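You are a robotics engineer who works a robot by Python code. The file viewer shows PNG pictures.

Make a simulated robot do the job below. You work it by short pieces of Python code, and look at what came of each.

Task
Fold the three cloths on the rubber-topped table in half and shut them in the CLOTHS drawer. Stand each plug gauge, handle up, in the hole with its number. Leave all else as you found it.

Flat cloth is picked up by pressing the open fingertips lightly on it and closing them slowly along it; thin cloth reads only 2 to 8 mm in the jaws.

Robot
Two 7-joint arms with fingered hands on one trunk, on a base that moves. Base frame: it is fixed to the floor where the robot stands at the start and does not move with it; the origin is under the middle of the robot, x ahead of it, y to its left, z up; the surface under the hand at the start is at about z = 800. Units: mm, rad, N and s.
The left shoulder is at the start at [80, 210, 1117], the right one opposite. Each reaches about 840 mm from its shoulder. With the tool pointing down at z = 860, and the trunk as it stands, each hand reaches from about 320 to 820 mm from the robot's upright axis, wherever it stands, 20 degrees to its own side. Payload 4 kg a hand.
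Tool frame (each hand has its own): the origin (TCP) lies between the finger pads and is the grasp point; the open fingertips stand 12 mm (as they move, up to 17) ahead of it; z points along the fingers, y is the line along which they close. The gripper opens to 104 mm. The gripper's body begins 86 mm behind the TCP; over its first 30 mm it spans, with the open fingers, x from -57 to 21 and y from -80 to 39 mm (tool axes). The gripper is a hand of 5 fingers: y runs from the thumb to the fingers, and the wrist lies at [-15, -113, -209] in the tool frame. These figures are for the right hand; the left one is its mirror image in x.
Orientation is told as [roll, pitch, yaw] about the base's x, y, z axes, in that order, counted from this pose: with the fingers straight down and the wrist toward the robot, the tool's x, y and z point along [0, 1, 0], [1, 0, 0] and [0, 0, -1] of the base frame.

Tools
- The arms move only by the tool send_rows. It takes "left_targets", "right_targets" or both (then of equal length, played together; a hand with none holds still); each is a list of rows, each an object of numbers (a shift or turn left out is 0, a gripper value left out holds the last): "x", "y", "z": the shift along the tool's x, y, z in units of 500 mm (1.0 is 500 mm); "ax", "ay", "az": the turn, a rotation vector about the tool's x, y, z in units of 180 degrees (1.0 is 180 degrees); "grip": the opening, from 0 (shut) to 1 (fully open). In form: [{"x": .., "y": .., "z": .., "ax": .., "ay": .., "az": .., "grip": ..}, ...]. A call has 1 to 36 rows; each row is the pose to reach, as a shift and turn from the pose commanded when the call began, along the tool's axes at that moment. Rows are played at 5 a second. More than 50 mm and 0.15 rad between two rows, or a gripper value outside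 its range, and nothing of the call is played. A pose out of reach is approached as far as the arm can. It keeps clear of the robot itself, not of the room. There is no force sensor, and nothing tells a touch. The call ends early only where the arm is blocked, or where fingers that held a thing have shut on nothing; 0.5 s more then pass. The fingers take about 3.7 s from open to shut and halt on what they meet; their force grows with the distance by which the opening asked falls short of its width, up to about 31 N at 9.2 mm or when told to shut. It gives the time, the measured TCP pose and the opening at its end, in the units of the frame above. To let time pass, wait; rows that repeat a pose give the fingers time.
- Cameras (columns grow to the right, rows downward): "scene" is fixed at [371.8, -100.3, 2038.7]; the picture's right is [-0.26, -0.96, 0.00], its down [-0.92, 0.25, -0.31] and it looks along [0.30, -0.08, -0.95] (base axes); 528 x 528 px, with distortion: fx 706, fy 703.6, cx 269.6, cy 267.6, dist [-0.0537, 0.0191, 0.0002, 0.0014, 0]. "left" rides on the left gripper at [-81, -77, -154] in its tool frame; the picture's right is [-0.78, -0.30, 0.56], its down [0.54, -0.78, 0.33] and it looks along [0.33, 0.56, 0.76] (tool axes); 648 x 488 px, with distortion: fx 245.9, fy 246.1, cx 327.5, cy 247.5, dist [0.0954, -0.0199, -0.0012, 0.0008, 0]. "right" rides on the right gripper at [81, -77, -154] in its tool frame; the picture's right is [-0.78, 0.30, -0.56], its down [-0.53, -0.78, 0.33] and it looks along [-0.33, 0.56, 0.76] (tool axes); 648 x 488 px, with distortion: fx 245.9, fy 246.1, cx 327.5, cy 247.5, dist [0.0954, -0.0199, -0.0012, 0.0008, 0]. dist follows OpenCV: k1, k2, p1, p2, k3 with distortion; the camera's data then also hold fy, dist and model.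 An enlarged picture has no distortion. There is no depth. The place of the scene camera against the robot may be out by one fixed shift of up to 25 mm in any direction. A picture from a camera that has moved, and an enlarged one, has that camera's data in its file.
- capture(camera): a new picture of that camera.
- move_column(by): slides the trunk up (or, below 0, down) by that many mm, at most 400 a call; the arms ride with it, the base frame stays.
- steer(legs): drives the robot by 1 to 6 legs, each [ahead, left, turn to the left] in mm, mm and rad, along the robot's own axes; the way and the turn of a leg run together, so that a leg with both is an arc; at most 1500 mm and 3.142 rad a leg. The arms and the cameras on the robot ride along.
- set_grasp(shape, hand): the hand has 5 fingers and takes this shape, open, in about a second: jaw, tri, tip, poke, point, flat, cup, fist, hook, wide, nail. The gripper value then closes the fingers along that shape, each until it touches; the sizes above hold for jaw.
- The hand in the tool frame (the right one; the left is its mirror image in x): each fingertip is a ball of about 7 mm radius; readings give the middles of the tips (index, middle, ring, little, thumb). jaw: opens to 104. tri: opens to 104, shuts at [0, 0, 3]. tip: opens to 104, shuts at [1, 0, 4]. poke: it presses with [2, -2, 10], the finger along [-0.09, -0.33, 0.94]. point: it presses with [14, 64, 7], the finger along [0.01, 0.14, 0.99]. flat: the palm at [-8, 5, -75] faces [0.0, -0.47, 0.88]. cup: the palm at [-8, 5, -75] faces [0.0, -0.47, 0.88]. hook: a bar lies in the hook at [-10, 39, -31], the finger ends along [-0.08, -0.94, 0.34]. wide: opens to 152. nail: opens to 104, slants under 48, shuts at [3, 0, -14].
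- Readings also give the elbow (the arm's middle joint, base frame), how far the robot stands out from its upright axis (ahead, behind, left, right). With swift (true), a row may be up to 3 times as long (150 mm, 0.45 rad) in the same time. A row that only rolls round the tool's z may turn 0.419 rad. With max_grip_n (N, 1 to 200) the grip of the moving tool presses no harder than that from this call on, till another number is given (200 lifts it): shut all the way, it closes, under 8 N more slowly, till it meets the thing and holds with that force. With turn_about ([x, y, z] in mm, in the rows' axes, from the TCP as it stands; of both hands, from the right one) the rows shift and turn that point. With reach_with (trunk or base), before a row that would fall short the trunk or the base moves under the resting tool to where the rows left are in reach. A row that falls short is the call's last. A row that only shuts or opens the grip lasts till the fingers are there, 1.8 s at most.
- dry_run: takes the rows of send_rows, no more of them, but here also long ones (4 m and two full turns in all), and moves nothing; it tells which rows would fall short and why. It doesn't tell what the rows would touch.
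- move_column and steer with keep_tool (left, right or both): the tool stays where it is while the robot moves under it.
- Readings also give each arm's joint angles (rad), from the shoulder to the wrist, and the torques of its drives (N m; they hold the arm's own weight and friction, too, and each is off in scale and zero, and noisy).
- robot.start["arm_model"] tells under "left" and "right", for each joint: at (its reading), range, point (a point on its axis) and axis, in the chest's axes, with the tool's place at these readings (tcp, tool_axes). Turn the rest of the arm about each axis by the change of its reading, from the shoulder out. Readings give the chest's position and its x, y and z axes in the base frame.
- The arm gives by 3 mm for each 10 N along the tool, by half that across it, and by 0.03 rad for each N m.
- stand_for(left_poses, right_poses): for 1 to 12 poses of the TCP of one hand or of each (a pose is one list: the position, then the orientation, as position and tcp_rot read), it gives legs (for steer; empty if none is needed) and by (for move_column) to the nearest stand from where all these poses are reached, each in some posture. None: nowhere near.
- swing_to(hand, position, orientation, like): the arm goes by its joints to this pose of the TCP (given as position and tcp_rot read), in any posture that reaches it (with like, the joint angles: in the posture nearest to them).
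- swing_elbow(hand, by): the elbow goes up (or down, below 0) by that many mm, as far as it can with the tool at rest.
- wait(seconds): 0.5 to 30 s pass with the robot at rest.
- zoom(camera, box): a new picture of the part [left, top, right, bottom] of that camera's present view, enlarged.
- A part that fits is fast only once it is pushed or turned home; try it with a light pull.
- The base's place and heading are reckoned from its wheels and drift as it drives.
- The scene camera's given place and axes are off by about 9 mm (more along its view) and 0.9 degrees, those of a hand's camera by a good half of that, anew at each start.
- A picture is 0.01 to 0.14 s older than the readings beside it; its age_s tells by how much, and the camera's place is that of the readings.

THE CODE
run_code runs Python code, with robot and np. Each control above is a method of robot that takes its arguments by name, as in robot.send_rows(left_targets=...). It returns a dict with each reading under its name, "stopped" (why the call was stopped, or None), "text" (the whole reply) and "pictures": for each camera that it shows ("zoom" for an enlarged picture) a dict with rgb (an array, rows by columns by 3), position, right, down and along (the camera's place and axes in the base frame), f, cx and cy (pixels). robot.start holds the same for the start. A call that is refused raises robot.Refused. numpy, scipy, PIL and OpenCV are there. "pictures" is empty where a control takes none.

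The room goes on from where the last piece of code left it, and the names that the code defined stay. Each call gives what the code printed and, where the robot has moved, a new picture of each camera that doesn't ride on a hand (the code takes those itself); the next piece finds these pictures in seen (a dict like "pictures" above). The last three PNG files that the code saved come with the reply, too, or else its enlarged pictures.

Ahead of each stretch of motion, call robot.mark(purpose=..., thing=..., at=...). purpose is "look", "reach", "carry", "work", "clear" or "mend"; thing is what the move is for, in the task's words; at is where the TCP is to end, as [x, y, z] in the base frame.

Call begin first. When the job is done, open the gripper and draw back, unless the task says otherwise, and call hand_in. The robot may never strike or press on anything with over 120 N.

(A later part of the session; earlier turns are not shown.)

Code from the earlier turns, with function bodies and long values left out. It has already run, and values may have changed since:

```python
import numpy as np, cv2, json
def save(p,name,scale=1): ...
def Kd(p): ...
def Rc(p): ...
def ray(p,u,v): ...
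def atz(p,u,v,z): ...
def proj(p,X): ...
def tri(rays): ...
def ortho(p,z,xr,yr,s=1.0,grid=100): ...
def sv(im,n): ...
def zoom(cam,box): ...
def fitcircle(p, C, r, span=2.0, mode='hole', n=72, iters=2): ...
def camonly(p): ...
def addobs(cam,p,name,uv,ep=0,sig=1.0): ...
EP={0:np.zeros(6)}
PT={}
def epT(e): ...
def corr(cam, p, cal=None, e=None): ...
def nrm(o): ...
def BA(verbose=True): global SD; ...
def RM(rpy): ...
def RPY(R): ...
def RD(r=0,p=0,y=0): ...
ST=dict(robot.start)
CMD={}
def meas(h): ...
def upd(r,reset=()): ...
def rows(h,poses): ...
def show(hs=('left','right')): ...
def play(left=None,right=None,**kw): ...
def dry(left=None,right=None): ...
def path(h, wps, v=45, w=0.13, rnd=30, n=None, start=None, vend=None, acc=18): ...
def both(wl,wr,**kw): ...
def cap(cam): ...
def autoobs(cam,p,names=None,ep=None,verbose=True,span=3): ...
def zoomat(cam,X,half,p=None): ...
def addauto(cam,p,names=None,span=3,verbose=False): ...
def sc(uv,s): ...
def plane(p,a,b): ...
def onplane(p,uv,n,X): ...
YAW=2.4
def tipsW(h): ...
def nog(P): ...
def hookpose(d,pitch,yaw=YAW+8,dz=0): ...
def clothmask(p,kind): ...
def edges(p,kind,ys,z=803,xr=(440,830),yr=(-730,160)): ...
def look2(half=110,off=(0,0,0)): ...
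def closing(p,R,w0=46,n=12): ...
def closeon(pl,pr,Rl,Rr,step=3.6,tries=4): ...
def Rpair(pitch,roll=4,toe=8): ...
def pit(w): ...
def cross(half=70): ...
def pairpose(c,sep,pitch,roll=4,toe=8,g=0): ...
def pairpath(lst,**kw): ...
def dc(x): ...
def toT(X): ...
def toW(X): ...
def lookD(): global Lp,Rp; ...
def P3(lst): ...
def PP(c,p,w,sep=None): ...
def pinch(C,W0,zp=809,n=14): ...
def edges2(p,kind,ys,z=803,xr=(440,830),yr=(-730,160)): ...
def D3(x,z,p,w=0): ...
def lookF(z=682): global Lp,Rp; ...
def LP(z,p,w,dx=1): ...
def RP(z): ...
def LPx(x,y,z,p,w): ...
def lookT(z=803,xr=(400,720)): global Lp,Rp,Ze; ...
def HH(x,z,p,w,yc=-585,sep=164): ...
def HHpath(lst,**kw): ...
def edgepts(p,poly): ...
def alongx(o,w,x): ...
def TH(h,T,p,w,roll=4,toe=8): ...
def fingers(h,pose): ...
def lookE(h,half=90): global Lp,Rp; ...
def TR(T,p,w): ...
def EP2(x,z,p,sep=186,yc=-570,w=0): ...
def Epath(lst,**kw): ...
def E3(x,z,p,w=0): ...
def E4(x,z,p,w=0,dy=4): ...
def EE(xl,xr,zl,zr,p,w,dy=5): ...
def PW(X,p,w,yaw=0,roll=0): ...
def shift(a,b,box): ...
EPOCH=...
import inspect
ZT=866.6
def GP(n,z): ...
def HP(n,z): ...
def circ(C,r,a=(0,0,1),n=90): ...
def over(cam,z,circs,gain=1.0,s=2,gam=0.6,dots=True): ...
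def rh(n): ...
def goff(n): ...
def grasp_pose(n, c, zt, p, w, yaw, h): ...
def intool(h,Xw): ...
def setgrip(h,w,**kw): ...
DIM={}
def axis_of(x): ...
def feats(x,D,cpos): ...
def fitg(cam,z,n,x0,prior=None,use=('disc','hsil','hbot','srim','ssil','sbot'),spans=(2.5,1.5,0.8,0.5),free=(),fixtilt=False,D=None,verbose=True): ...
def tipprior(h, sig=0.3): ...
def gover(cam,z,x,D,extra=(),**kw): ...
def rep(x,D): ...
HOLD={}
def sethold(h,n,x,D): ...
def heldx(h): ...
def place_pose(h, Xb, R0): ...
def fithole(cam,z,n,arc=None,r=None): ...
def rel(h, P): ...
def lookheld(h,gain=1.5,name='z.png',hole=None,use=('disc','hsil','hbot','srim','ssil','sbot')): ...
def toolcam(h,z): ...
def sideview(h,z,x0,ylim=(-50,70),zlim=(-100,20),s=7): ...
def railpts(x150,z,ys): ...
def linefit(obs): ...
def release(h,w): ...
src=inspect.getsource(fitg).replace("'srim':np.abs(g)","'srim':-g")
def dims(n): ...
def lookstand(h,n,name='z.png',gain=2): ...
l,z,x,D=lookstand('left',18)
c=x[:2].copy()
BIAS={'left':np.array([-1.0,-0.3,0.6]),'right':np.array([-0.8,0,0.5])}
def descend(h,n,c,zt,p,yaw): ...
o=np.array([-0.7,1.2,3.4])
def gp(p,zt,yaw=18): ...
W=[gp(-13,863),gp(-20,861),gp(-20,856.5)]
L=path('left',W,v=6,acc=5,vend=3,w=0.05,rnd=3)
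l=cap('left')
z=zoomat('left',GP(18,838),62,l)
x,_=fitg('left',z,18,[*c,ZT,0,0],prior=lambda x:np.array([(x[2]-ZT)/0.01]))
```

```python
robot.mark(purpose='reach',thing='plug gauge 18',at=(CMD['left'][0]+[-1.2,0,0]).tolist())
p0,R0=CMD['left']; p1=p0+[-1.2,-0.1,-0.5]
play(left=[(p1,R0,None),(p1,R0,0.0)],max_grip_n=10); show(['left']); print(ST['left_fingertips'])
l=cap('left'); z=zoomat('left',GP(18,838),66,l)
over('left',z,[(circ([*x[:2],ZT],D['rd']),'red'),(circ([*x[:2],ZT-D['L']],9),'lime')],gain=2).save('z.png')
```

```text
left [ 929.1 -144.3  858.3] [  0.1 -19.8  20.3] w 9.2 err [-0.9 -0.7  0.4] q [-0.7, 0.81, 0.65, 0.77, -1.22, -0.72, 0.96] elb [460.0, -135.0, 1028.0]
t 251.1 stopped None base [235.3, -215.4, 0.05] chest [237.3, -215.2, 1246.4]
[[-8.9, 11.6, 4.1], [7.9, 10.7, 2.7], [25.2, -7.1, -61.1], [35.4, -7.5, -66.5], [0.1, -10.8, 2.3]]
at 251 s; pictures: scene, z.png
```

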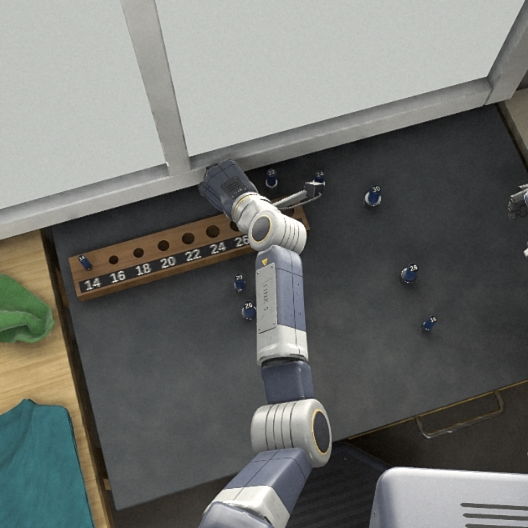

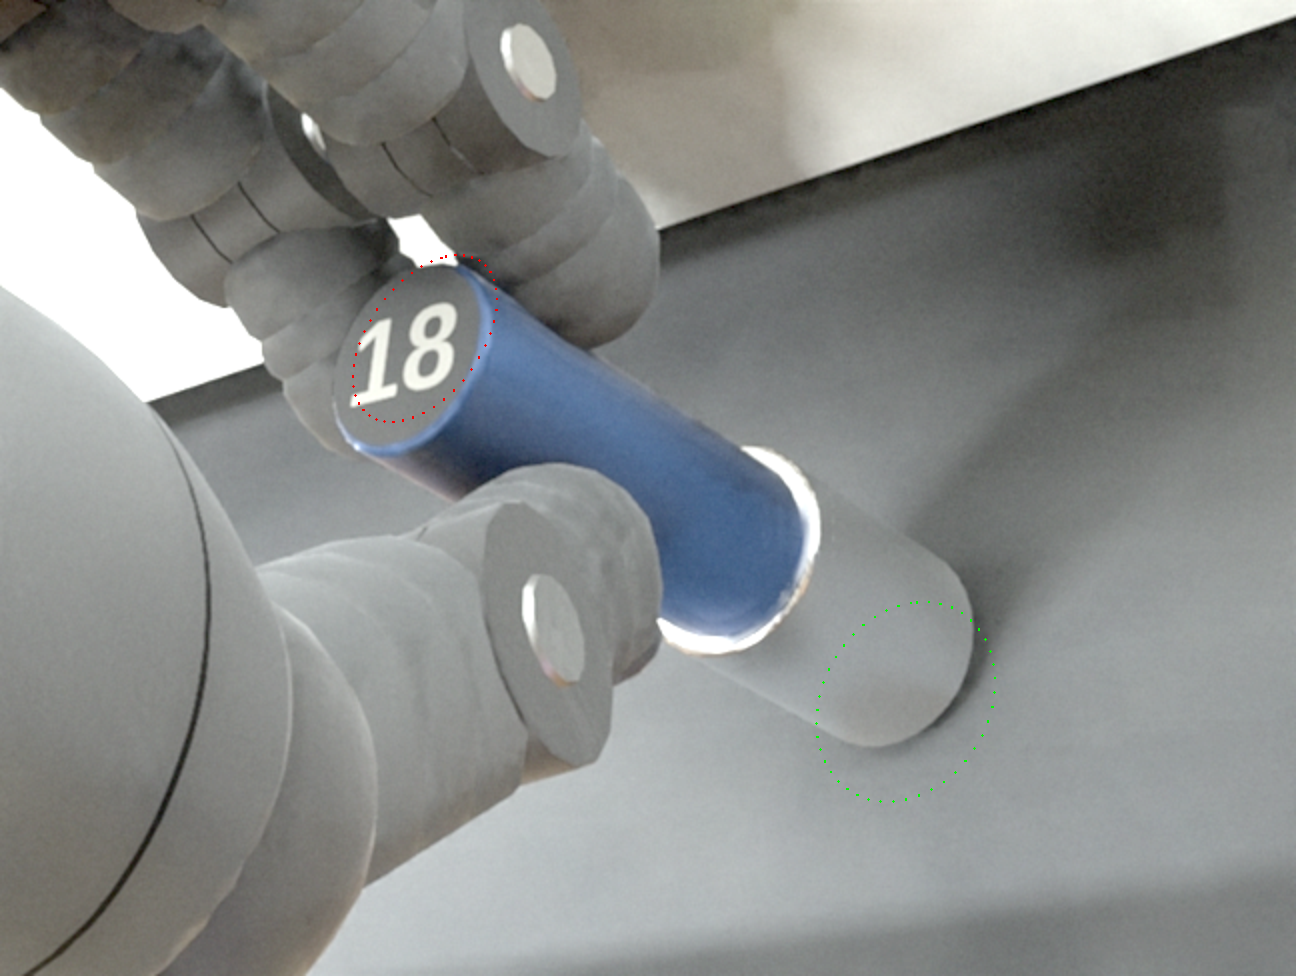

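```python
def fitbest(h,z,n,x0,D,grid=(-0.07,0,0.07),pivot=11):
    best=None; q=corr(h,z,e=EP[EPOCH])
    import io,contextlib
    for a in grid:
        for b in grid:
            xs=np.array(x0,float); P=xs[:3]-axis_of(xs)*pivot; xs[3:5]+=[a,b]; xs[:3]=P+axis_of(xs)*pivot
            f=io.StringIO()
            with contextlib.redirect_stdout(f):
                try: xx,_=fitg(h,z,n,xs,prior=tipprior(h),D=D,spans=(3,2,1.2,0.8,0.5))
                except Exception as e: continue
            dd=eval(f.getvalue()); sc_=sum(v[0] for v in dd.values())
            if best is None or sc_>best[0]: best=(sc_,xx,dd)
    print(best[2]); return best[1]
x=fitbest('left',z,18,[x[0]-1,x[1],ZT+0.7,-0.07,-0.02],D); rep(x,D); print(tipprior('left')(x))
gover('left',z,x,D,gain=2).save('z.png')
sethold('left',18,x,D)
```

```text
{'disc': (34, 0.0), 'hsil': (28, 0.16), 'hbot': (9, 0.13), 'srim': (31, 0.06), 'ssil': (15, 0.03), 'sbot': (38, -0.0)}
top [935.12, -150.96, 868.72] bot [942.08, -149.23, 804.64] tilt deg [-6.2, -1.54]
[3.8 3.1]
in tool: B [-0.62, -11.77, 53.07] a [0.0137, 0.2321, -0.9726]
at 251 s; pictures: z.png
```

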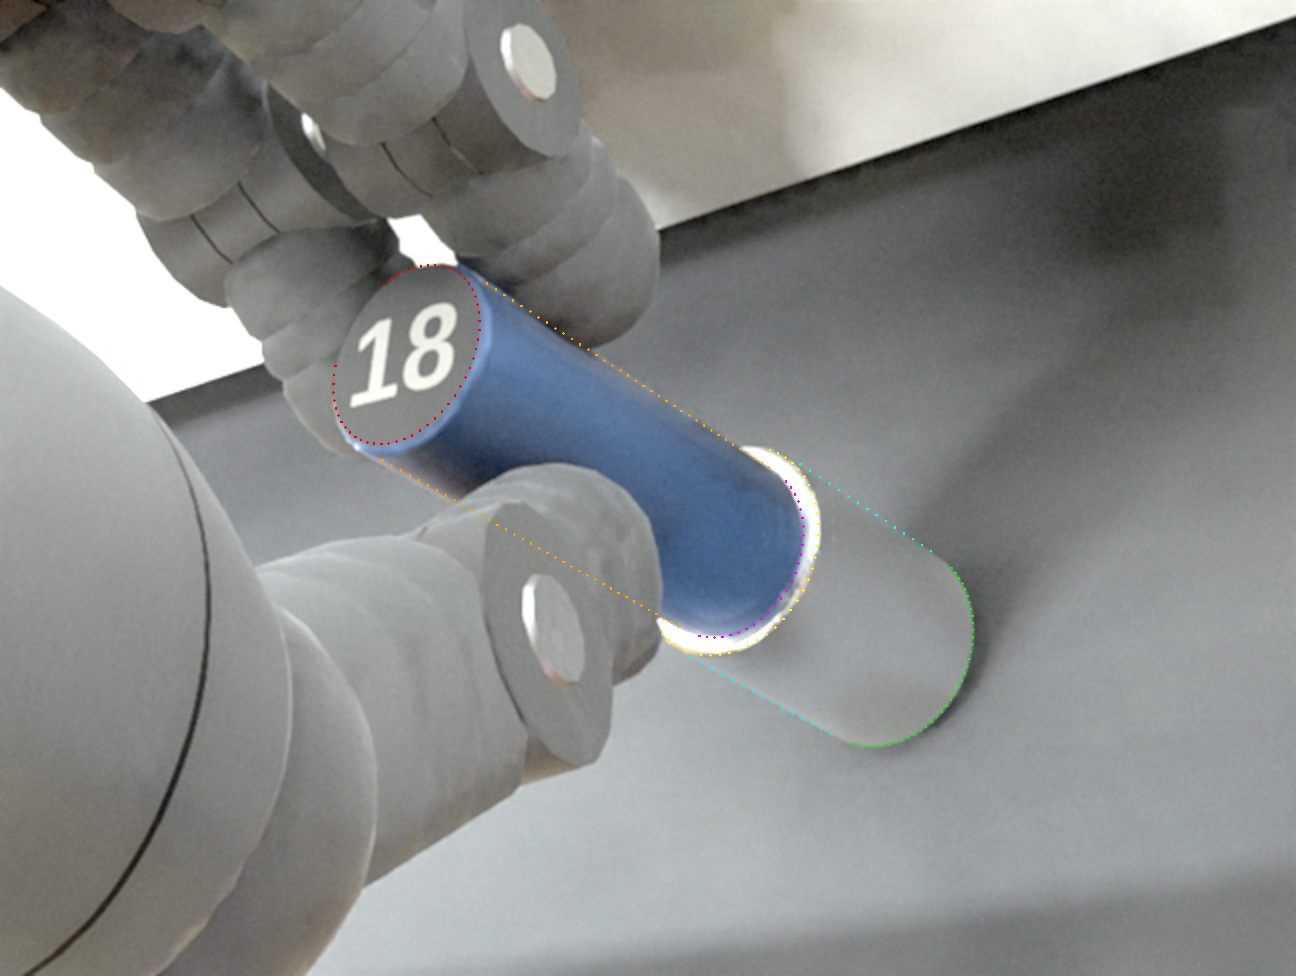

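```python
def fitheld(h,z,n,x0,D,zbot=None,zsig=0.5,use=('disc','hsil','hbot','srim','ssil','sbot'),spans=(2.0,1.2,0.8,0.5),table=False):
    fr=('rd','rh','rs')+(('rr',) if n>16 else ()); r0=np.array([D[k] for k in fr]); tp=tipprior(h,0.4)
    def prior(x):
        a=axis_of(x); zb=x[2]-a[2]*D['L']; out=[tp(x),(x[5:]-r0)/0.25]
        if table: out.append([(zb-np.hypot(a[0],a[1])*(n/2-1)-(ZT-D['L'])-0.15)/0.4])
        elif zbot is not None: out.append([(zb-zbot)/zsig])
        return np.concatenate(out)
    x,DD=fitg(h,z,n,x0,prior=prior,D=D,free=fr,use=use,spans=spans); print('dr',np.round([DD[k] for k in fr]-r0,2),'tips',np.round(tp(x),1))
    return x
x=fitheld('left',z,18,x,D,table=True); rep(x,D); sethold('left',18,x,D)
P1=place_pose('left',HP(18,862),RD(0,-14,YAW+3)); P2=place_pose('left',HP(18,840),RD(0,-14,YAW+3))
print(np.degrees(RPY(P2[1])))
p0=CMD['left'][0]
L=path('left',[(p0+[-14,-3,62],None,None),P1,P2],v=40,acc=13,rnd=20,vend=8)
H=HOLD['left']
for p,R,g in L: print(np.round(toW(p),1),np.round(toW(p+R@H['B']),1))
print(dry(left=nog(L))['text'][:100])
```

```text
{'disc': (34, 0.01), 'hsil': (35, 0.01), 'hbot': (13, 0.07), 'srim': (32, 0.01), 'ssil': (16, 0.0), 'sbot': (38, 0.0)}
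dr [-0.  -0.1 -0.  -0. ] tips [3.9 1.4]
top [935.7, -150.2, 867.9] bot [942.48, -148.77, 803.8] tilt deg [-6.04, -1.28]
in tool: B [-0.31, -11.56, 54.05] a [0.017, 0.2363, -0.9715]
[  1.  -13.7   5.2]
[ 934.  -150.9  868.4] [ 941.3 -148.5  813.6]
[ 929.2 -151.8  889.5] [ 936.5 -149.5  834.7]
[ 921.5 -147.6  915.7] [ 928.6 -145.3  861. ]
[ 910.4 -116.8  919.6] [ 916.5 -114.9  864.7]
[898.9 -81.5 919. ] [903.9 -79.9 864. ]
[887.3 -46.2 918.5] [891.3 -45.  863.3]
[876.8 -13.8 917.9] [879.7 -12.8 862.8]
[868.4  12.  917.5] [870.4  12.9 862.2]
[864.   25.5 911.1] [865.6  26.3 855.9]
[862.7  29.4 901.7] [864.2  30.1 846.5]
[862.7  29.4 895.2] [864.2  30.1 840. ]
every row is in reach
left fingertips at the last pose, as now bent (base frame): [[867.0, 28.0, 894
at 251 s; pictures: scene
```

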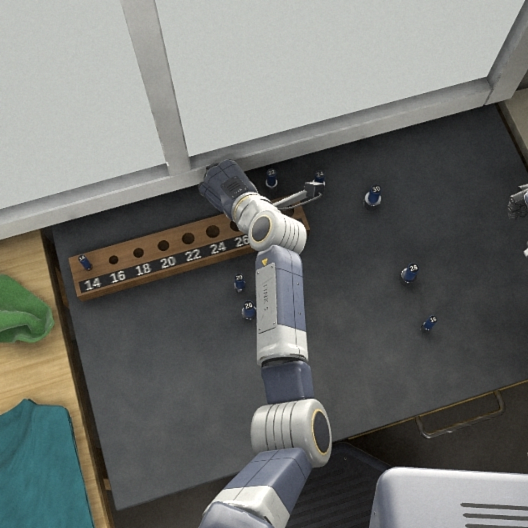

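```python
robot.mark(purpose='carry',thing='plug gauge 18',at=(P2[0]-[0,0,26]).tolist())
play(left=nog(L)); show(['left']); print(ST['left_fingertips'])
def lookhover(h,name='z.png',gain=1.5,search=False):
    H=HOLD[h]; n=H['n']; D=H['D']; l=cap(h); xh=heldx(h); print('expected',end=' '); Bh=rep(xh,D)
    z=zoomat(h,xh[:3]-[0,0,42],62 if n<24 else 68,l)
    x0=fitbest(h,z,n,xh,D) if search else xh
    x=fitheld(h,z,n,x0,D,zbot=Bh[2],zsig=0.4); B=rep(x,D)
    Ch=fithole(h,z,n,arc=80); print('hole - foot',np.round((Ch-B)[:2],2))
    gover(h,z,x,D,extra=[(circ(Ch,n/2+0.55),'white')],gain=gain).save(name)
    return l,z,x,Ch
l,z,x,Ch=lookhover('left',search=True)
```

```text
left [854.1  35.4 896. ] [  1.  -13.9   5.1] w 9.0 err [-0.7 -0.1  1.1] q [-0.51, 0.55, 0.81, 1.44, -0.15, -0.96, -0.33] elb [426.0, -77.0, 983.0]
t 253.6 stopped None base [235.4, -215.4, 0.05] chest [237.2, -214.5, 1246.6]
[[-8.9, 11.6, 4.1], [7.9, 10.7, 2.7], [24.8, -4.1, -65.3], [36.9, -4.7, -69.9], [0.1, -10.8, 2.3]]
expected top [863.47, 29.99, 905.58] bot [863.76, 30.01, 841.1] tilt deg [-0.26, -0.02]
{'disc': (22, 0.03), 'hsil': (31, 0.11), 'hbot': (11, -0.08), 'srim': (26, 0.11), 'ssil': (14, 0.11), 'sbot': (33, -0.01)}
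{'disc': (35, 0.02), 'hsil': (40, -0.0), 'hbot': (11, -0.02), 'srim': (24, 0.04), 'ssil': (18, 0.01), 'sbot': (33, -0.01)}
dr [-0.1 -0.  -0.1 -0.1] tips [3.5 2.2]
top [863.0, 29.58, 905.83] bot [862.98, 30.83, 841.37] tilt deg [0.01, -1.12]
hole 18 d [-0.62, -0.45] r 9.55 inl 54 / 54
hole - foot [ 0.6 -1.2]
at 254 s; pictures: scene, z.png
```

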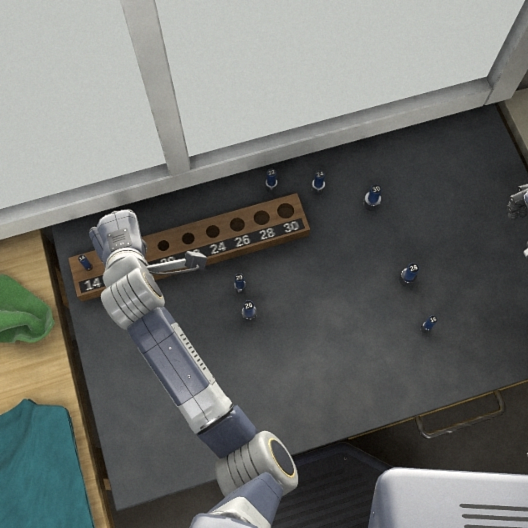

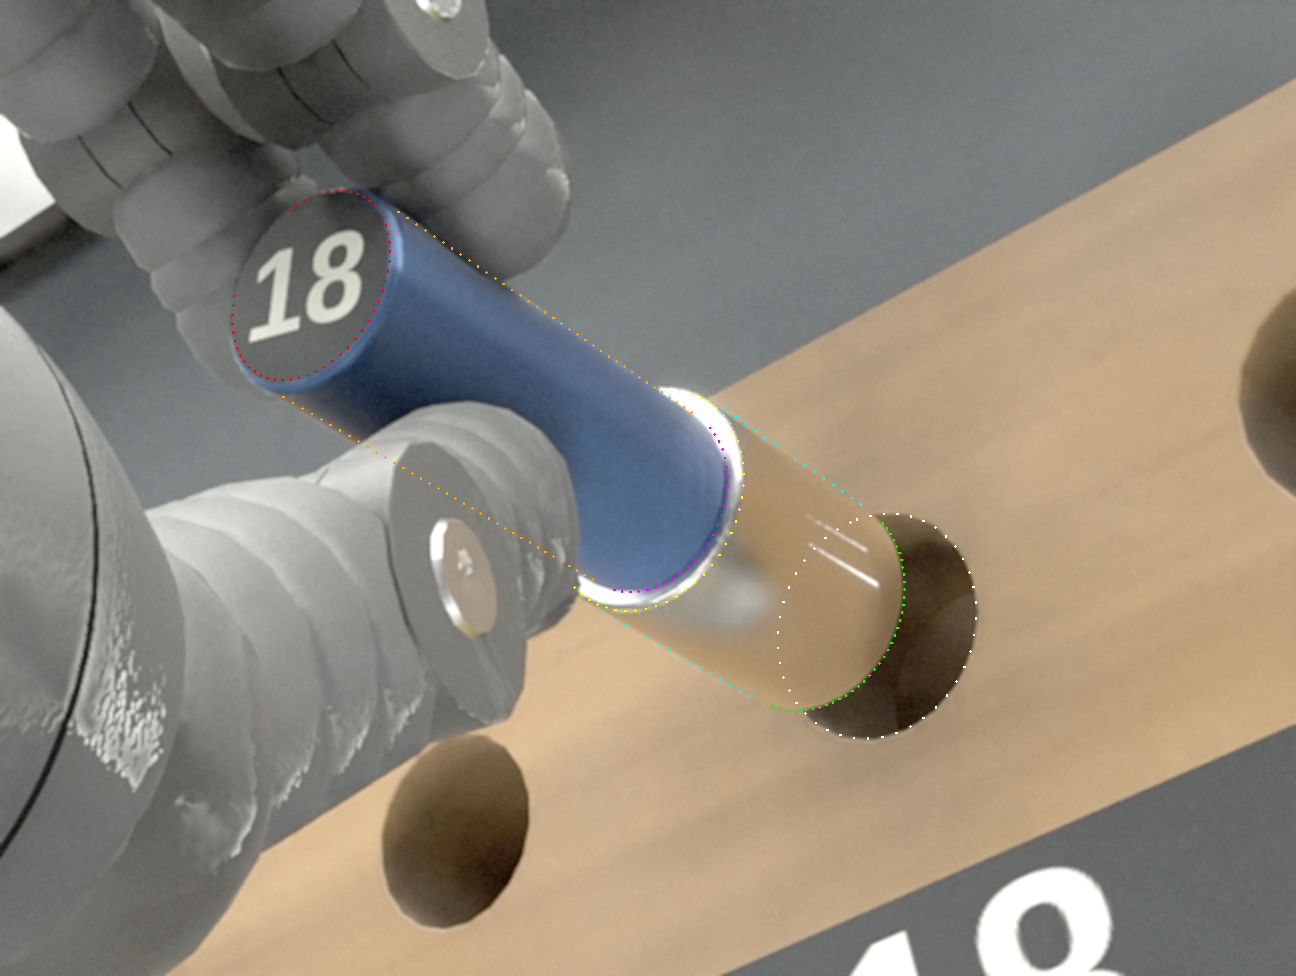

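```python
def enter(h,x,Ch,zend=828.5):
    H=HOLD[h]; sethold(h,H['n'],x,H['D']); pm,Rm=meas(h); pc,Rc_=CMD[h]; e=0.5*(pm-pc)+0.5*BIAS[h]
    W=[]
    for zz_ in (837.5,zend):
        P=place_pose(h,[Ch[0],Ch[1],zz_],Rm); W.append((P[0]-e,P[1]@Rm.T@Rc_,None))
    L=path(h,W,v=4,acc=4,rnd=2,w=0.02); play(**{h:nog(L)}); show([h])
    return checkin(h,Ch)
def checkin(h,Ch,name='z.png'):
    H=HOLD[h]; n=H['n']; D=H['D']; l=cap(h); xh=heldx(h); print('expected',end=' '); Bh=rep(xh,D)
    z=zoomat(h,xh[:3]-[0,0,40],62 if n<24 else 68,l)
    gover(h,z,xh,D,extra=[(circ(Ch,n/2+0.55),'white')],gain=1.5).save(name); print('hole',np.round(Ch,2).tolist())
    return z
z=enter('left',x,Ch)
```

```text
in tool: B [0.58, -12.18, 53.63] a [-0.0025, 0.2393, -0.9709]
left [855.1  35.2 883. ] [  0.1 -13.5   5.4] w 9.0 err [-0.4 -0.3  0.7] q [-0.5, 0.54, 0.81, 1.4, -0.13, -0.93, -0.34] elb [425.0, -75.0, 982.0]
t 254.7 stopped None base [235.4, -215.4, 0.05] chest [237.1, -214.5, 1246.6]
expected top [864.05, 29.52, 892.82] bot [863.66, 29.8, 828.35] tilt deg [0.34, -0.25]
hole [863.58, 29.67, 832.34]
at 255 s; pictures: scene, z.png
```

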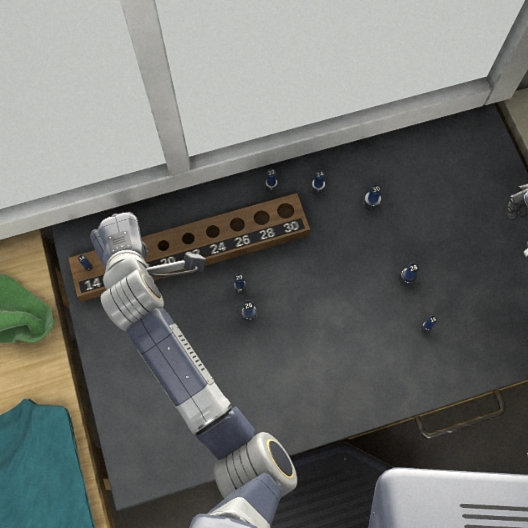

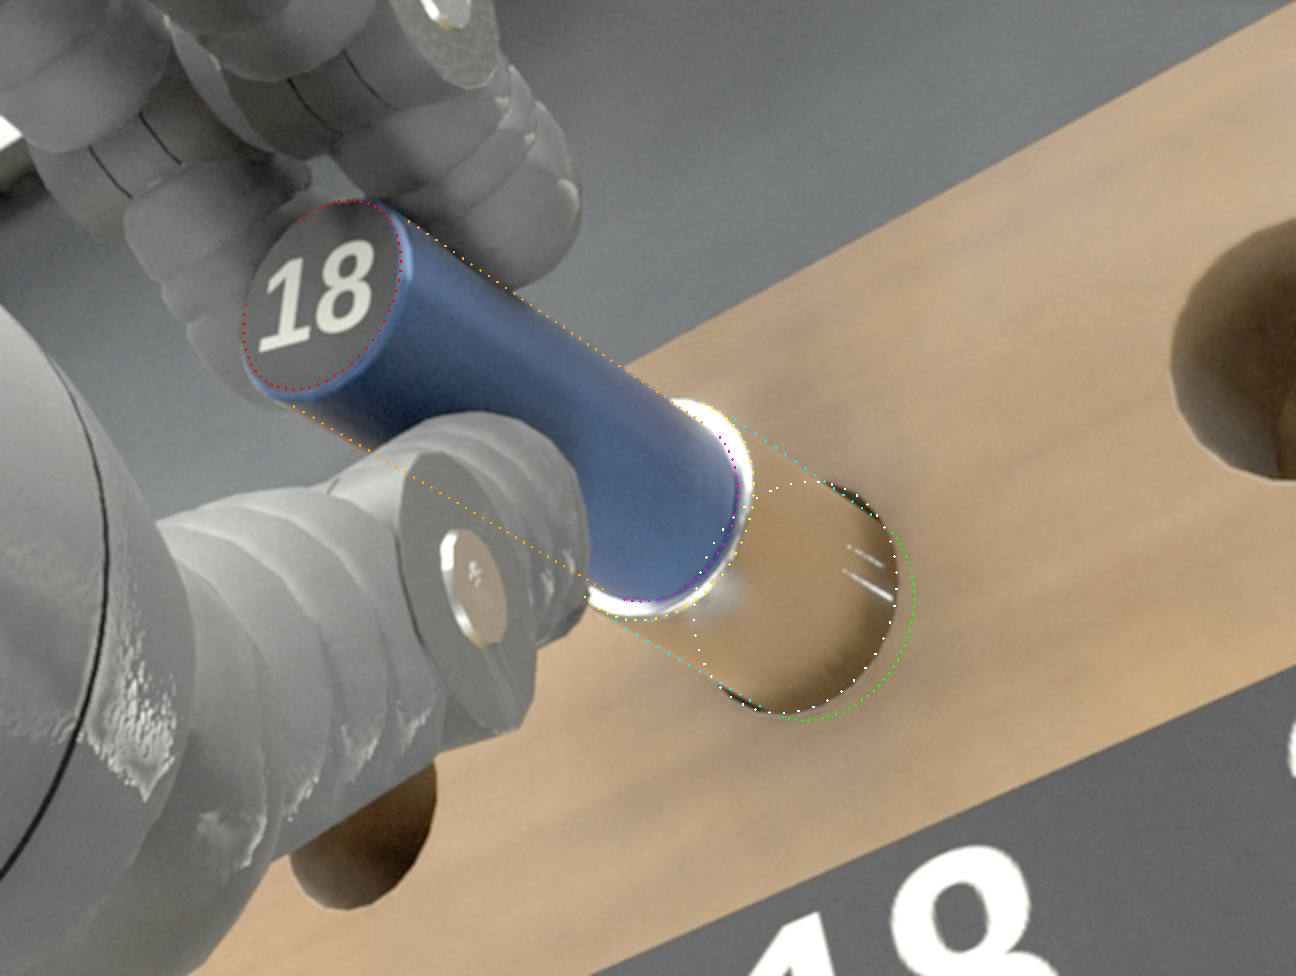

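```python
def seat(h,Ch,w,ztop=878.8):
    H=HOLD[h]; xh=heldx(h); p0,R0=CMD[h]; mid=xh[:3]-axis_of(xh)*55; d=np.clip((Ch-mid)[:2],-0.8,0.8)*0.8; dz=ztop-xh[2]
    L=path(h,[(p0+[d[0],d[1],-3],None,None),(p0+[d[0],d[1],dz],None,None)],v=6,acc=5,vend=3,rnd=2)
    r=play(**{h:nog(L)}); e=meas(h)[0]-CMD[h][0]; print('seat err',np.round(e,1),'top',round(heldx(h)[2],1))
    if r['stopped'] or e[2]>3.5: show([h]); return False
    robot.mark(purpose='clear',thing='plug gauge %d'%H['n'],at=(CMD[h][0]+[0,0,35]).tolist())
    play(**{h:release(h,w)}); show([h])
    l=cap(h); n=H['n']; z=zoomat(h,HP(n,850),62,l)
    x,_=fitg(h,z,n,[Ch[0],Ch[1],879,0,0],use=('disc','hsil','hbot','srim'),D=H['D'],fixtilt=True,prior=lambda x:(x[:2]-Ch[:2])/0.1); rep(x,H['D'])
    gover(h,z,x,H['D'],gain=1.5).save('z.png'); return True
seat('left',Ch,21)
```

```text
seat err [-0.6 -0.4  1.4] top 879.5
left [854.8  35.1 869.7] [  0.1 -13.5   5.4] w 21.6 err [-0.6 -0.4  1.4] q [-0.5, 0.52, 0.82, 1.38, -0.12, -0.89, -0.34] elb [421.0, -73.0, 980.0]
t 257.2 stopped None base [235.4, -215.4, 0.05] chest [237.0, -214.5, 1246.6]
{'disc': (36, -0.01), 'hsil': (48, 0.03), 'hbot': (10, -0.12), 'srim': (23, 0.06)}
top [863.53, 29.74, 879.2] bot [863.53, 29.74, 814.73] tilt deg [-0.0, -0.0]
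at 257 s; pictures: scene, z.png
```

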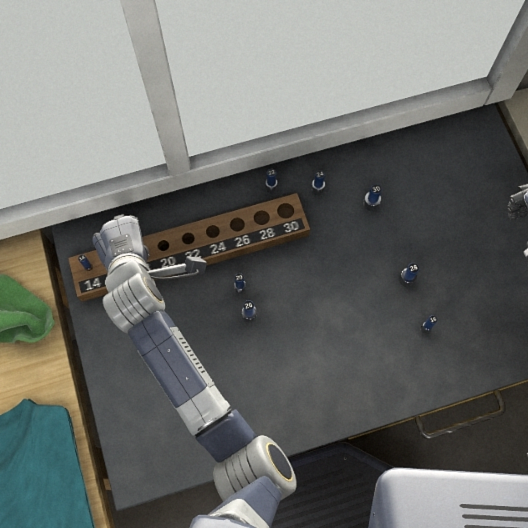

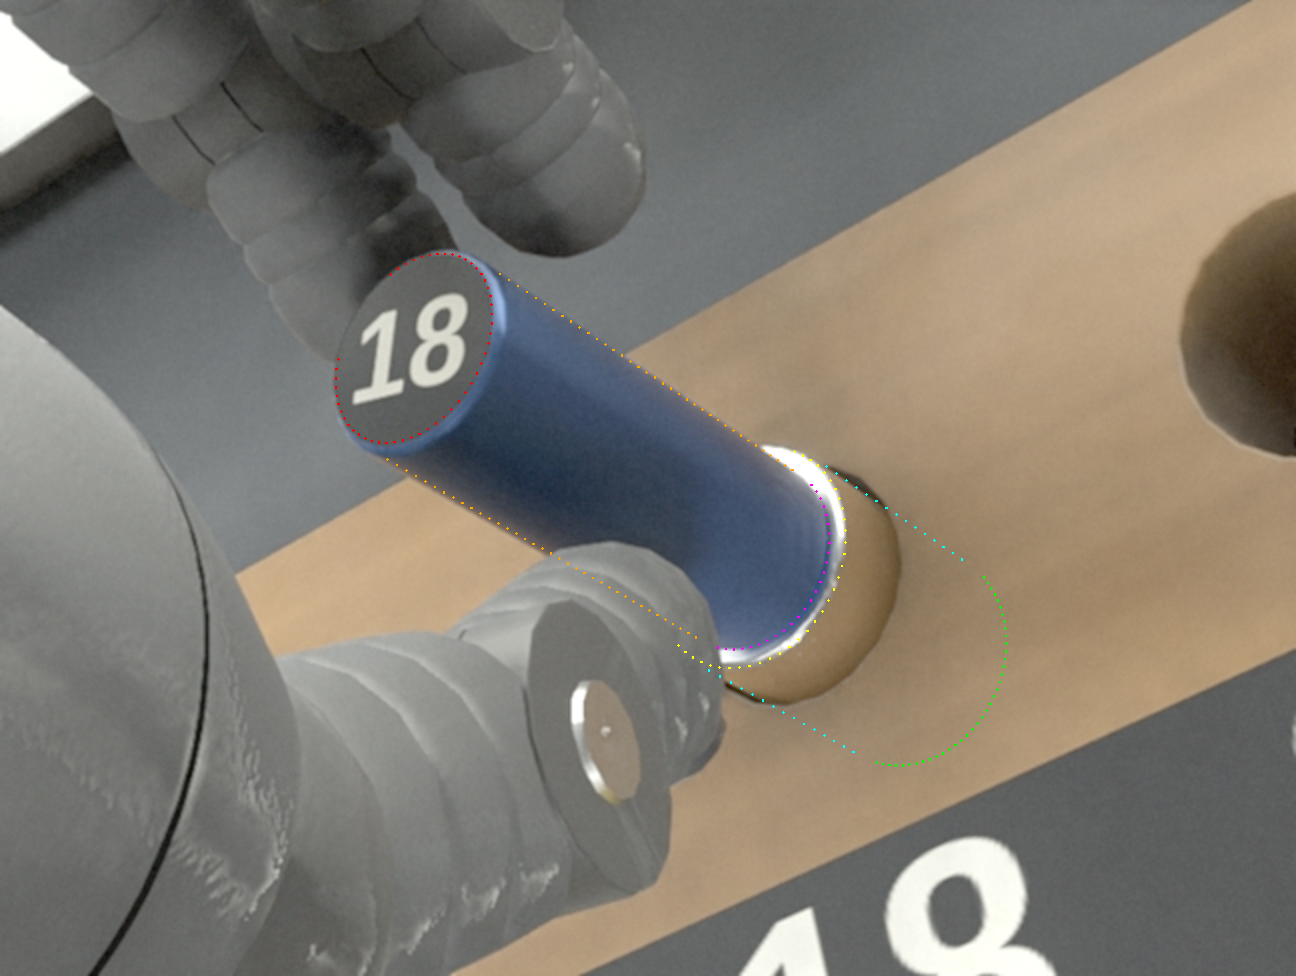

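```python
G=grasp_pose(22,PT['g22']+[-0.6,-0.2,0],856.5,-20,21,18,'left')
Hv=(G[0]+[0,0,27],G[1],None)
W=[(CMD['left'][0]+[0,0,46],None,None),(G[0]+[-22,25,52],G[1],None),Hv]
L=path('left',W,v=42,acc=14,rnd=18,vend=9); t_=dry(left=nog(L+[G]))['text']; print(len(L),t_[:60])
assert t_.startswith('every')
robot.mark(purpose='reach',thing='plug gauge 22',at=G[0].tolist())
play(left=nog(L)); show(['left']); print(ST['left_fingertips'])
l,z,x,D=lookstand('left',22)
```

```text
12 every row is in reach
left fingertips at the last pose, as n
left [ 932.4 -230.3  887.1] [  0.  -20.1  20.2] w 22.1 err [-0.9 -0.2  1.1] q [-0.75, 0.98, 0.56, 0.54, -1.36, -0.84, 1.18] elb [480.0, -162.0, 1065.0]
t 260.1 stopped None base [235.4, -215.4, 0.05] chest [237.4, -215.5, 1246.6]
[[-10.0, 17.3, 4.2], [8.3, 18.8, 3.8], [25.6, -6.7, -55.0], [36.9, -7.9, -62.3], [1.0, -19.1, 2.8]]
{'disc': (26, 0.0), 'hsil': (60, -0.02), 'hbot': (2, 0.18), 'srim': (30, 0.02), 'ssil': (19, -0.0), 'sbot': (38, 0.01)}
d [-0.57, -0.65] {'rd': 7.59, 'rh': 8.18, 'Lh': 40.76, 'L': 64.53, 'rs': 11.0, 'rr': 10.74}
at 260 s; pictures: scene, z.png
```

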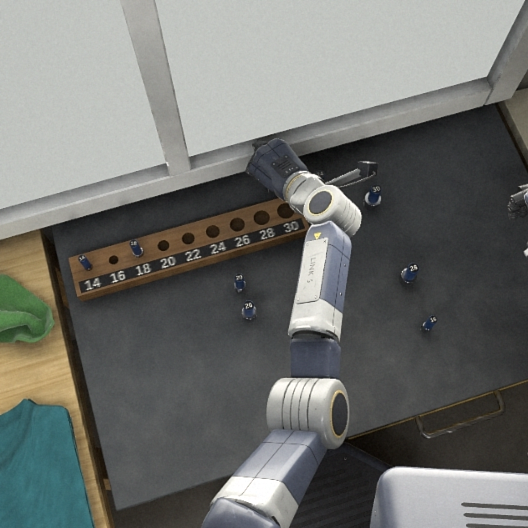

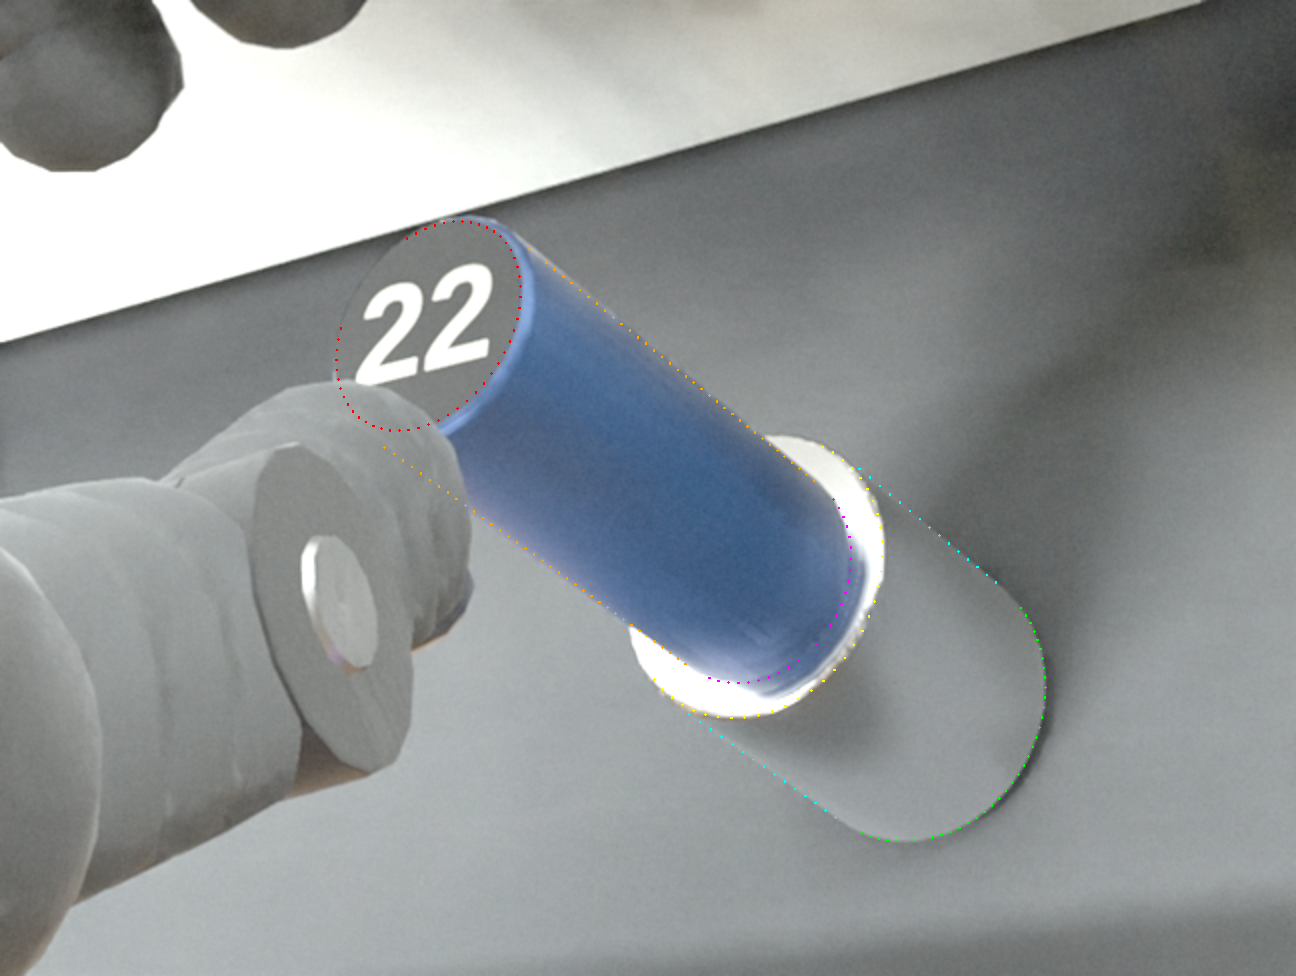

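```python
def take(h,n,c,zt,p,yaw,force=10):
    D=DIM[n]; d=D['rh']+7; hs=8.9; o=np.array([-0.2 if h=='left' else 0.2,(d-np.sqrt(d*d-hs*hs))/2-0.45,3.4])
    R=RD(0,p,YAW+yaw); X=toT([c[0],c[1],zt])-R@o-BIAS[h]
    p0=CMD[h][0]; L=path(h,[(np.array([X[0],X[1],p0[2]-7]),R,None),(X,R,None)],v=12,acc=8,vend=5,rnd=3)
    r=play(**{h:nog(L)}); e=meas(h)[0]-CMD[h][0]
    l=cap(h); z=zoomat(h,GP(n,838),62 if n<24 else 68,l)
    x,_=fitg(h,z,n,[*c,ZT,0,0],prior=lambda x:np.array([(x[2]-ZT)/0.01]),fixtilt=True,D=D)
    it=intool(h,[*x[:2],zt]); print('err',np.round(e,1),'want',np.round(o,1),'is',np.round(it,1),ST[h+'_fingertips'])
    if r['stopped'] or e[2]>2 or np.linalg.norm((it-o)[:2])>1.3:
        gover(h,z,x,D,gain=2).save('z.png'); show([h]); print('NOT CLOSED'); return None
    return shut(h,n,x,force)
def shut(h,n,x,force=10):
    D=DIM[n]; setgrip(h,0,max_grip_n=force); show([h]); print(ST[h+'_fingertips'])
    l=cap(h); z=zoomat(h,GP(n,838),62 if n<24 else 68,l)
    x=fitbest(h,z,n,x+[0,0,0.5,0,0],D); x=fitheld(h,z,n,x,D,table=True); rep(x,D); sethold(h,n,x,D)
    gover(h,z,x,D,gain=2).save('z.png'); return x
DIM[22]=D; c=x[:2].copy()
x=take('left',22,c,856.5,-20,18)
```

```text
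{'disc': (36, 0.03), 'hsil': (31, 0.07), 'hbot': (3, 0.25), 'srim': (25, 0.04), 'ssil': (19, 0.02), 'sbot': (38, -0.03)}
err [-0.9 -0.9  0.5] want [-0.2  1.   3.4] is [0.6 1.5 3.4] [[-10.0, 17.3, 4.2], [8.3, 18.8, 3.8], [25.6, -6.7, -55.0], [36.9, -7.9, -62.3], [1.0, -19.1, 2.8]]
left [ 933.2 -231.4  859.2] [  0.  -20.   20.1] w 12.3 err [-0.8 -0.9  0.7] q [-0.71, 0.98, 0.52, 0.41, -1.42, -0.82, 1.32] elb [488.0, -154.0, 1066.0]
t 262.5 stopped None base [235.4, -215.4, 0.05] chest [237.4, -215.4, 1246.6]
[[-8.3, 11.0, 3.6], [8.6, 12.1, 3.2], [24.7, -7.0, -60.7], [35.9, -8.4, -65.7], [-0.2, -13.5, 2.4]]
{'disc': (37, 0.0), 'hsil': (27, 0.08), 'hbot': (8, 0.2), 'srim': (27, 0.05), 'ssil': (16, -0.0), 'sbot': (38, 0.01)}
{'disc': (37, 0.01), 'hsil': (31, 0.01), 'hbot': (5, 0.06), 'srim': (30, 0.01), 'ssil': (16, -0.01), 'sbot': (38, -0.0)}
dr [-0.  -0.1 -0.  -0.1] tips [1.6 1.4]
top [937.97, -236.65, 867.35] bot [942.63, -236.05, 803.0] tilt deg [-4.14, -0.54]
in tool: B [0.75, -15.2, 54.53] a [0.0157, 0.2743, -0.9615]
at 263 s; pictures: scene, z.png
```

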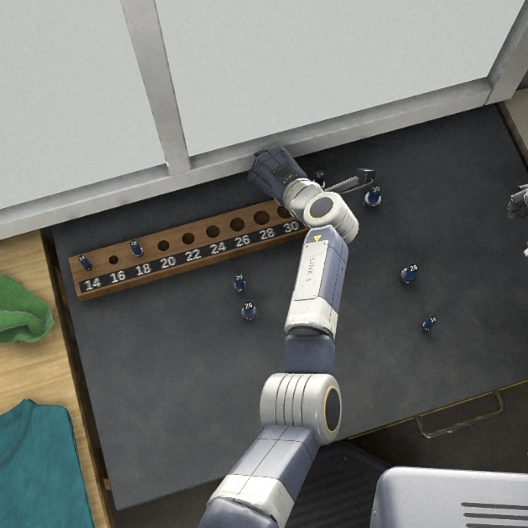

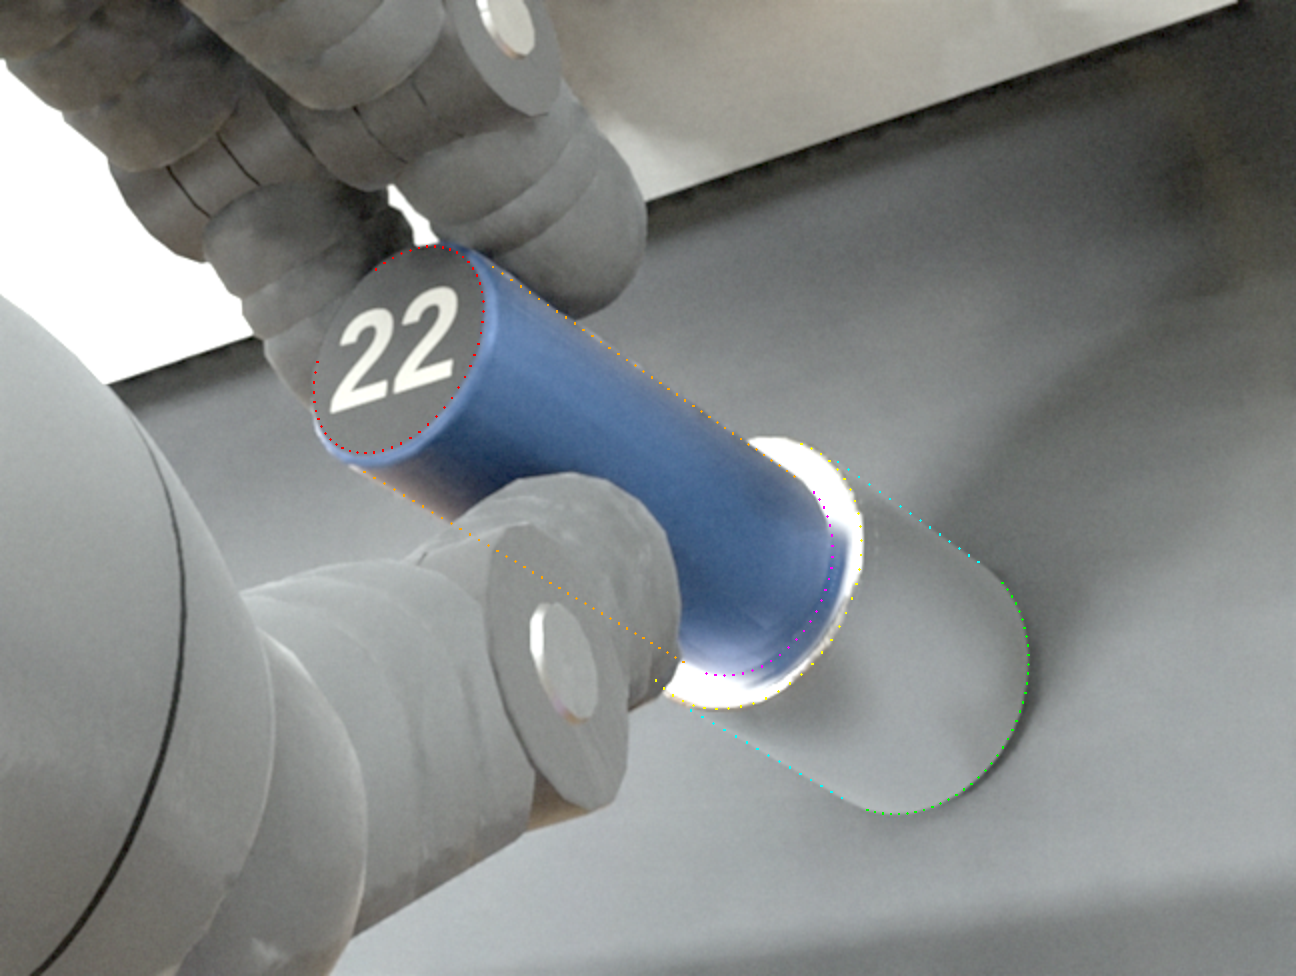

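```python
def carry(h,R0,lift,via=(),zc=862):
    H=HOLD[h]; n=H['n']; off=np.array([-0.5,-0.3,0]) if h=='left' else np.zeros(3)
    P1=place_pose(h,HP(n,zc)+off,R0); P2=place_pose(h,HP(n,840)+off,R0)
    P1=(P1[0]-BIAS[h]*[1,1,0],)+P1[1:]; P2=(P2[0]-BIAS[h],)+P2[1:]
    L=path(h,[(CMD[h][0]+lift,None,None)]+list(via)+[P1,P2],v=40,acc=13,rnd=20,vend=8)
    # least clearance of the carried foot from the other gauges
    worst=(1e9,None); S=np.array([toW(p+R@H['B']) for p,R,g in [(*CMD[h],0)]+L]); S=np.vstack([np.linspace(a,b,12) for a,b in zip(S[:-1],S[1:])])
    for m,(X,zt) in WHERE.items():
        if m==n: continue
        dxy=np.linalg.norm(S[:,:2]-X[:2],axis=1)-n/2-np.where(S[:,2]<zt-40,m/2,rh(m)); dz=S[:,2]-1.3-zt; d=np.where(dz>0,np.hypot(np.maximum(dxy,0),dz),dxy).min()
        if d<worst[0]: worst=(round(float(d),1),m)
    t_=dry(**{h:nog(L)})['text']; print(len(L),'rows; clearance',worst,t_[:25]); assert t_.startswith('every') and worst[0]>8
    robot.mark(purpose='carry',thing='plug gauge %d'%n,at=(P2[0]-[0,0,26]).tolist())
    play(**{h:nog(L)}); show([h]); print(ST[h+'_fingertips'])
    return lookhover(h,search=True)
WHERE={n:(PT['g%d'%n].copy(),ZT) for n in range(14,31,2)}
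def done(n): WHERE[n]=(PT['h%d'%n].copy(),879.2)
done(14); done(18)
l,z,x,Ch=carry('left',RD(0,-16,YAW+3),np.array([-14,-3,62]))
```

```text
11 rows; clearance (63.8, 24) every row is in reach
lef
left [860.5 -57.5 896.5] [  0.9 -16.    5. ] w 11.2 err [-0.8 -0.3  0.8] q [-0.76, 0.56, 0.83, 1.41, -0.38, -0.86, -0.06] elb [406.0, -107.0, 985.0]
t 265.1 stopped None base [235.4, -215.4, 0.05] chest [237.1, -214.7, 1246.2]
[[-8.0, 10.1, 4.3], [8.1, 11.6, 3.3], [25.0, -5.3, -65.5], [36.9, -5.5, -71.4], [-0.4, -14.3, 2.9]]
expected top [867.8, -62.06, 904.75] bot [867.88, -62.05, 840.22] tilt deg [-0.07, -0.01]
{'disc': (39, -0.0), 'hsil': (17, 0.04), 'hbot': (4, 0.27), 'srim': (25, 0.01), 'ssil': (16, 0.08), 'sbot': (34, -0.02)}
{'disc': (38, -0.0), 'hsil': (22, -0.11), 'hbot': (8, 0.14), 'srim': (20, 0.06), 'ssil': (17, 0.05), 'sbot': (35, -0.02)}
dr [-0.  -0.2 -0.1 -0. ] tips [0.8 1.2]
top [866.63, -62.56, 904.5] bot [870.1, -60.99, 840.08] tilt deg [-3.08, -1.39]
hole 22 d [-0.57, -0.47] r 11.55 inl 53 / 54
hole - foot [-2.6 -1.3]
at 265 s; pictures: scene, z.png
```

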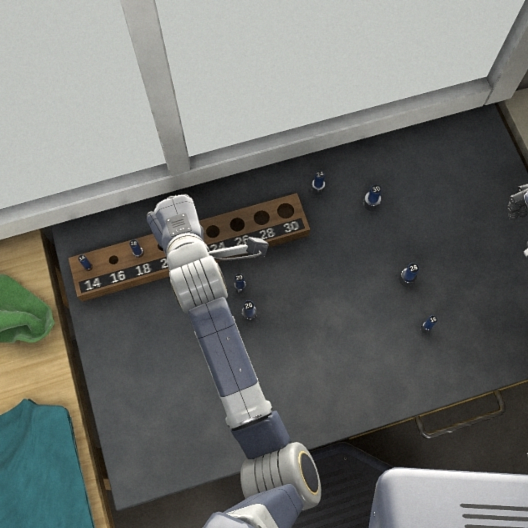

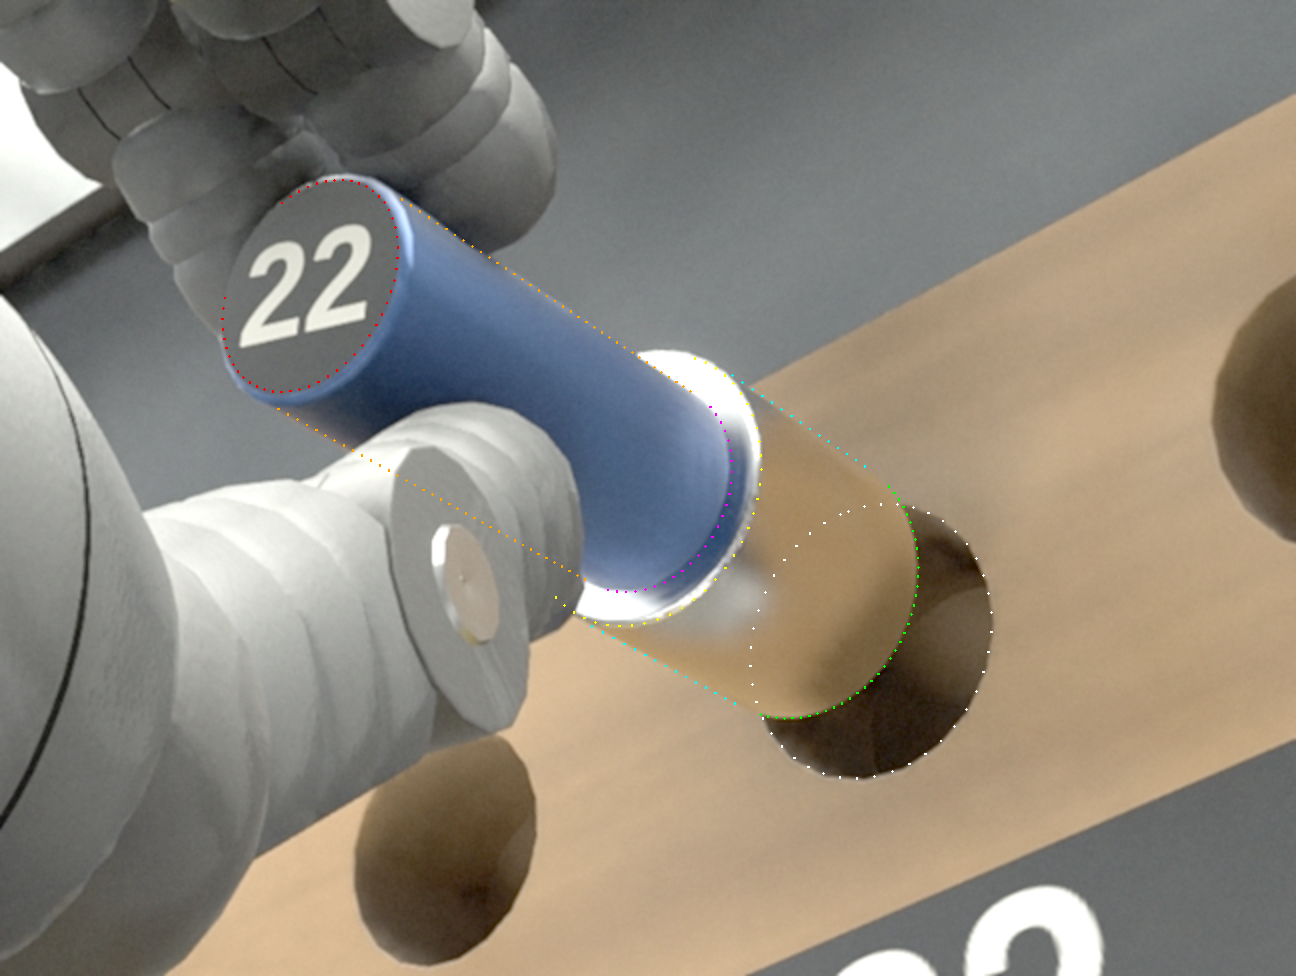

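```python
def align(h,x,Ch,zb=836.5):
    H=HOLD[h]; sethold(h,H['n'],x,H['D']); pm,Rm=meas(h); pc,Rc_=CMD[h]; e=0.5*(pm-pc)+0.5*BIAS[h]
    P=place_pose(h,[Ch[0],Ch[1],zb],Rm)
    L=path(h,[(P[0]-e,P[1]@Rm.T@Rc_,None)],v=5,acc=4,w=0.03); play(**{h:nog(L)}); show([h])
    return lookhover(h)
l,z,x,Ch=align('left',x,Ch)
```

```text
in tool: B [1.61, -13.03, 55.3] a [-0.0039, 0.2218, -0.9751]
left [861.2 -57.9 893.4] [ -0.4 -12.6   5.4] w 11.2 err [-0.7 -0.8  1.1] q [-0.73, 0.6, 0.83, 1.38, -0.37, -0.92, -0.08] elb [418.0, -110.0, 991.0]
t 266.1 stopped None base [235.4, -215.4, 0.05] chest [237.2, -214.8, 1246.2]
expected top [867.77, -62.75, 901.41] bot [867.56, -62.93, 836.88] tilt deg [0.19, 0.16]
{'disc': (30, -0.01), 'hsil': (34, -0.02), 'hbot': (7, 0.1), 'srim': (27, 0.01), 'ssil': (13, 0.05), 'sbot': (38, -0.03)}
dr [ 0.1 -0.1 -0.1 -0. ] tips [0.7 0.9]
top [867.95, -62.83, 901.35] bot [867.69, -62.78, 836.82] tilt deg [0.24, -0.04]
hole 22 d [-0.36, -0.25] r 11.55 inl 54 / 54
hole - foot [0.1 0.7]
at 266 s; pictures: scene, z.png
```

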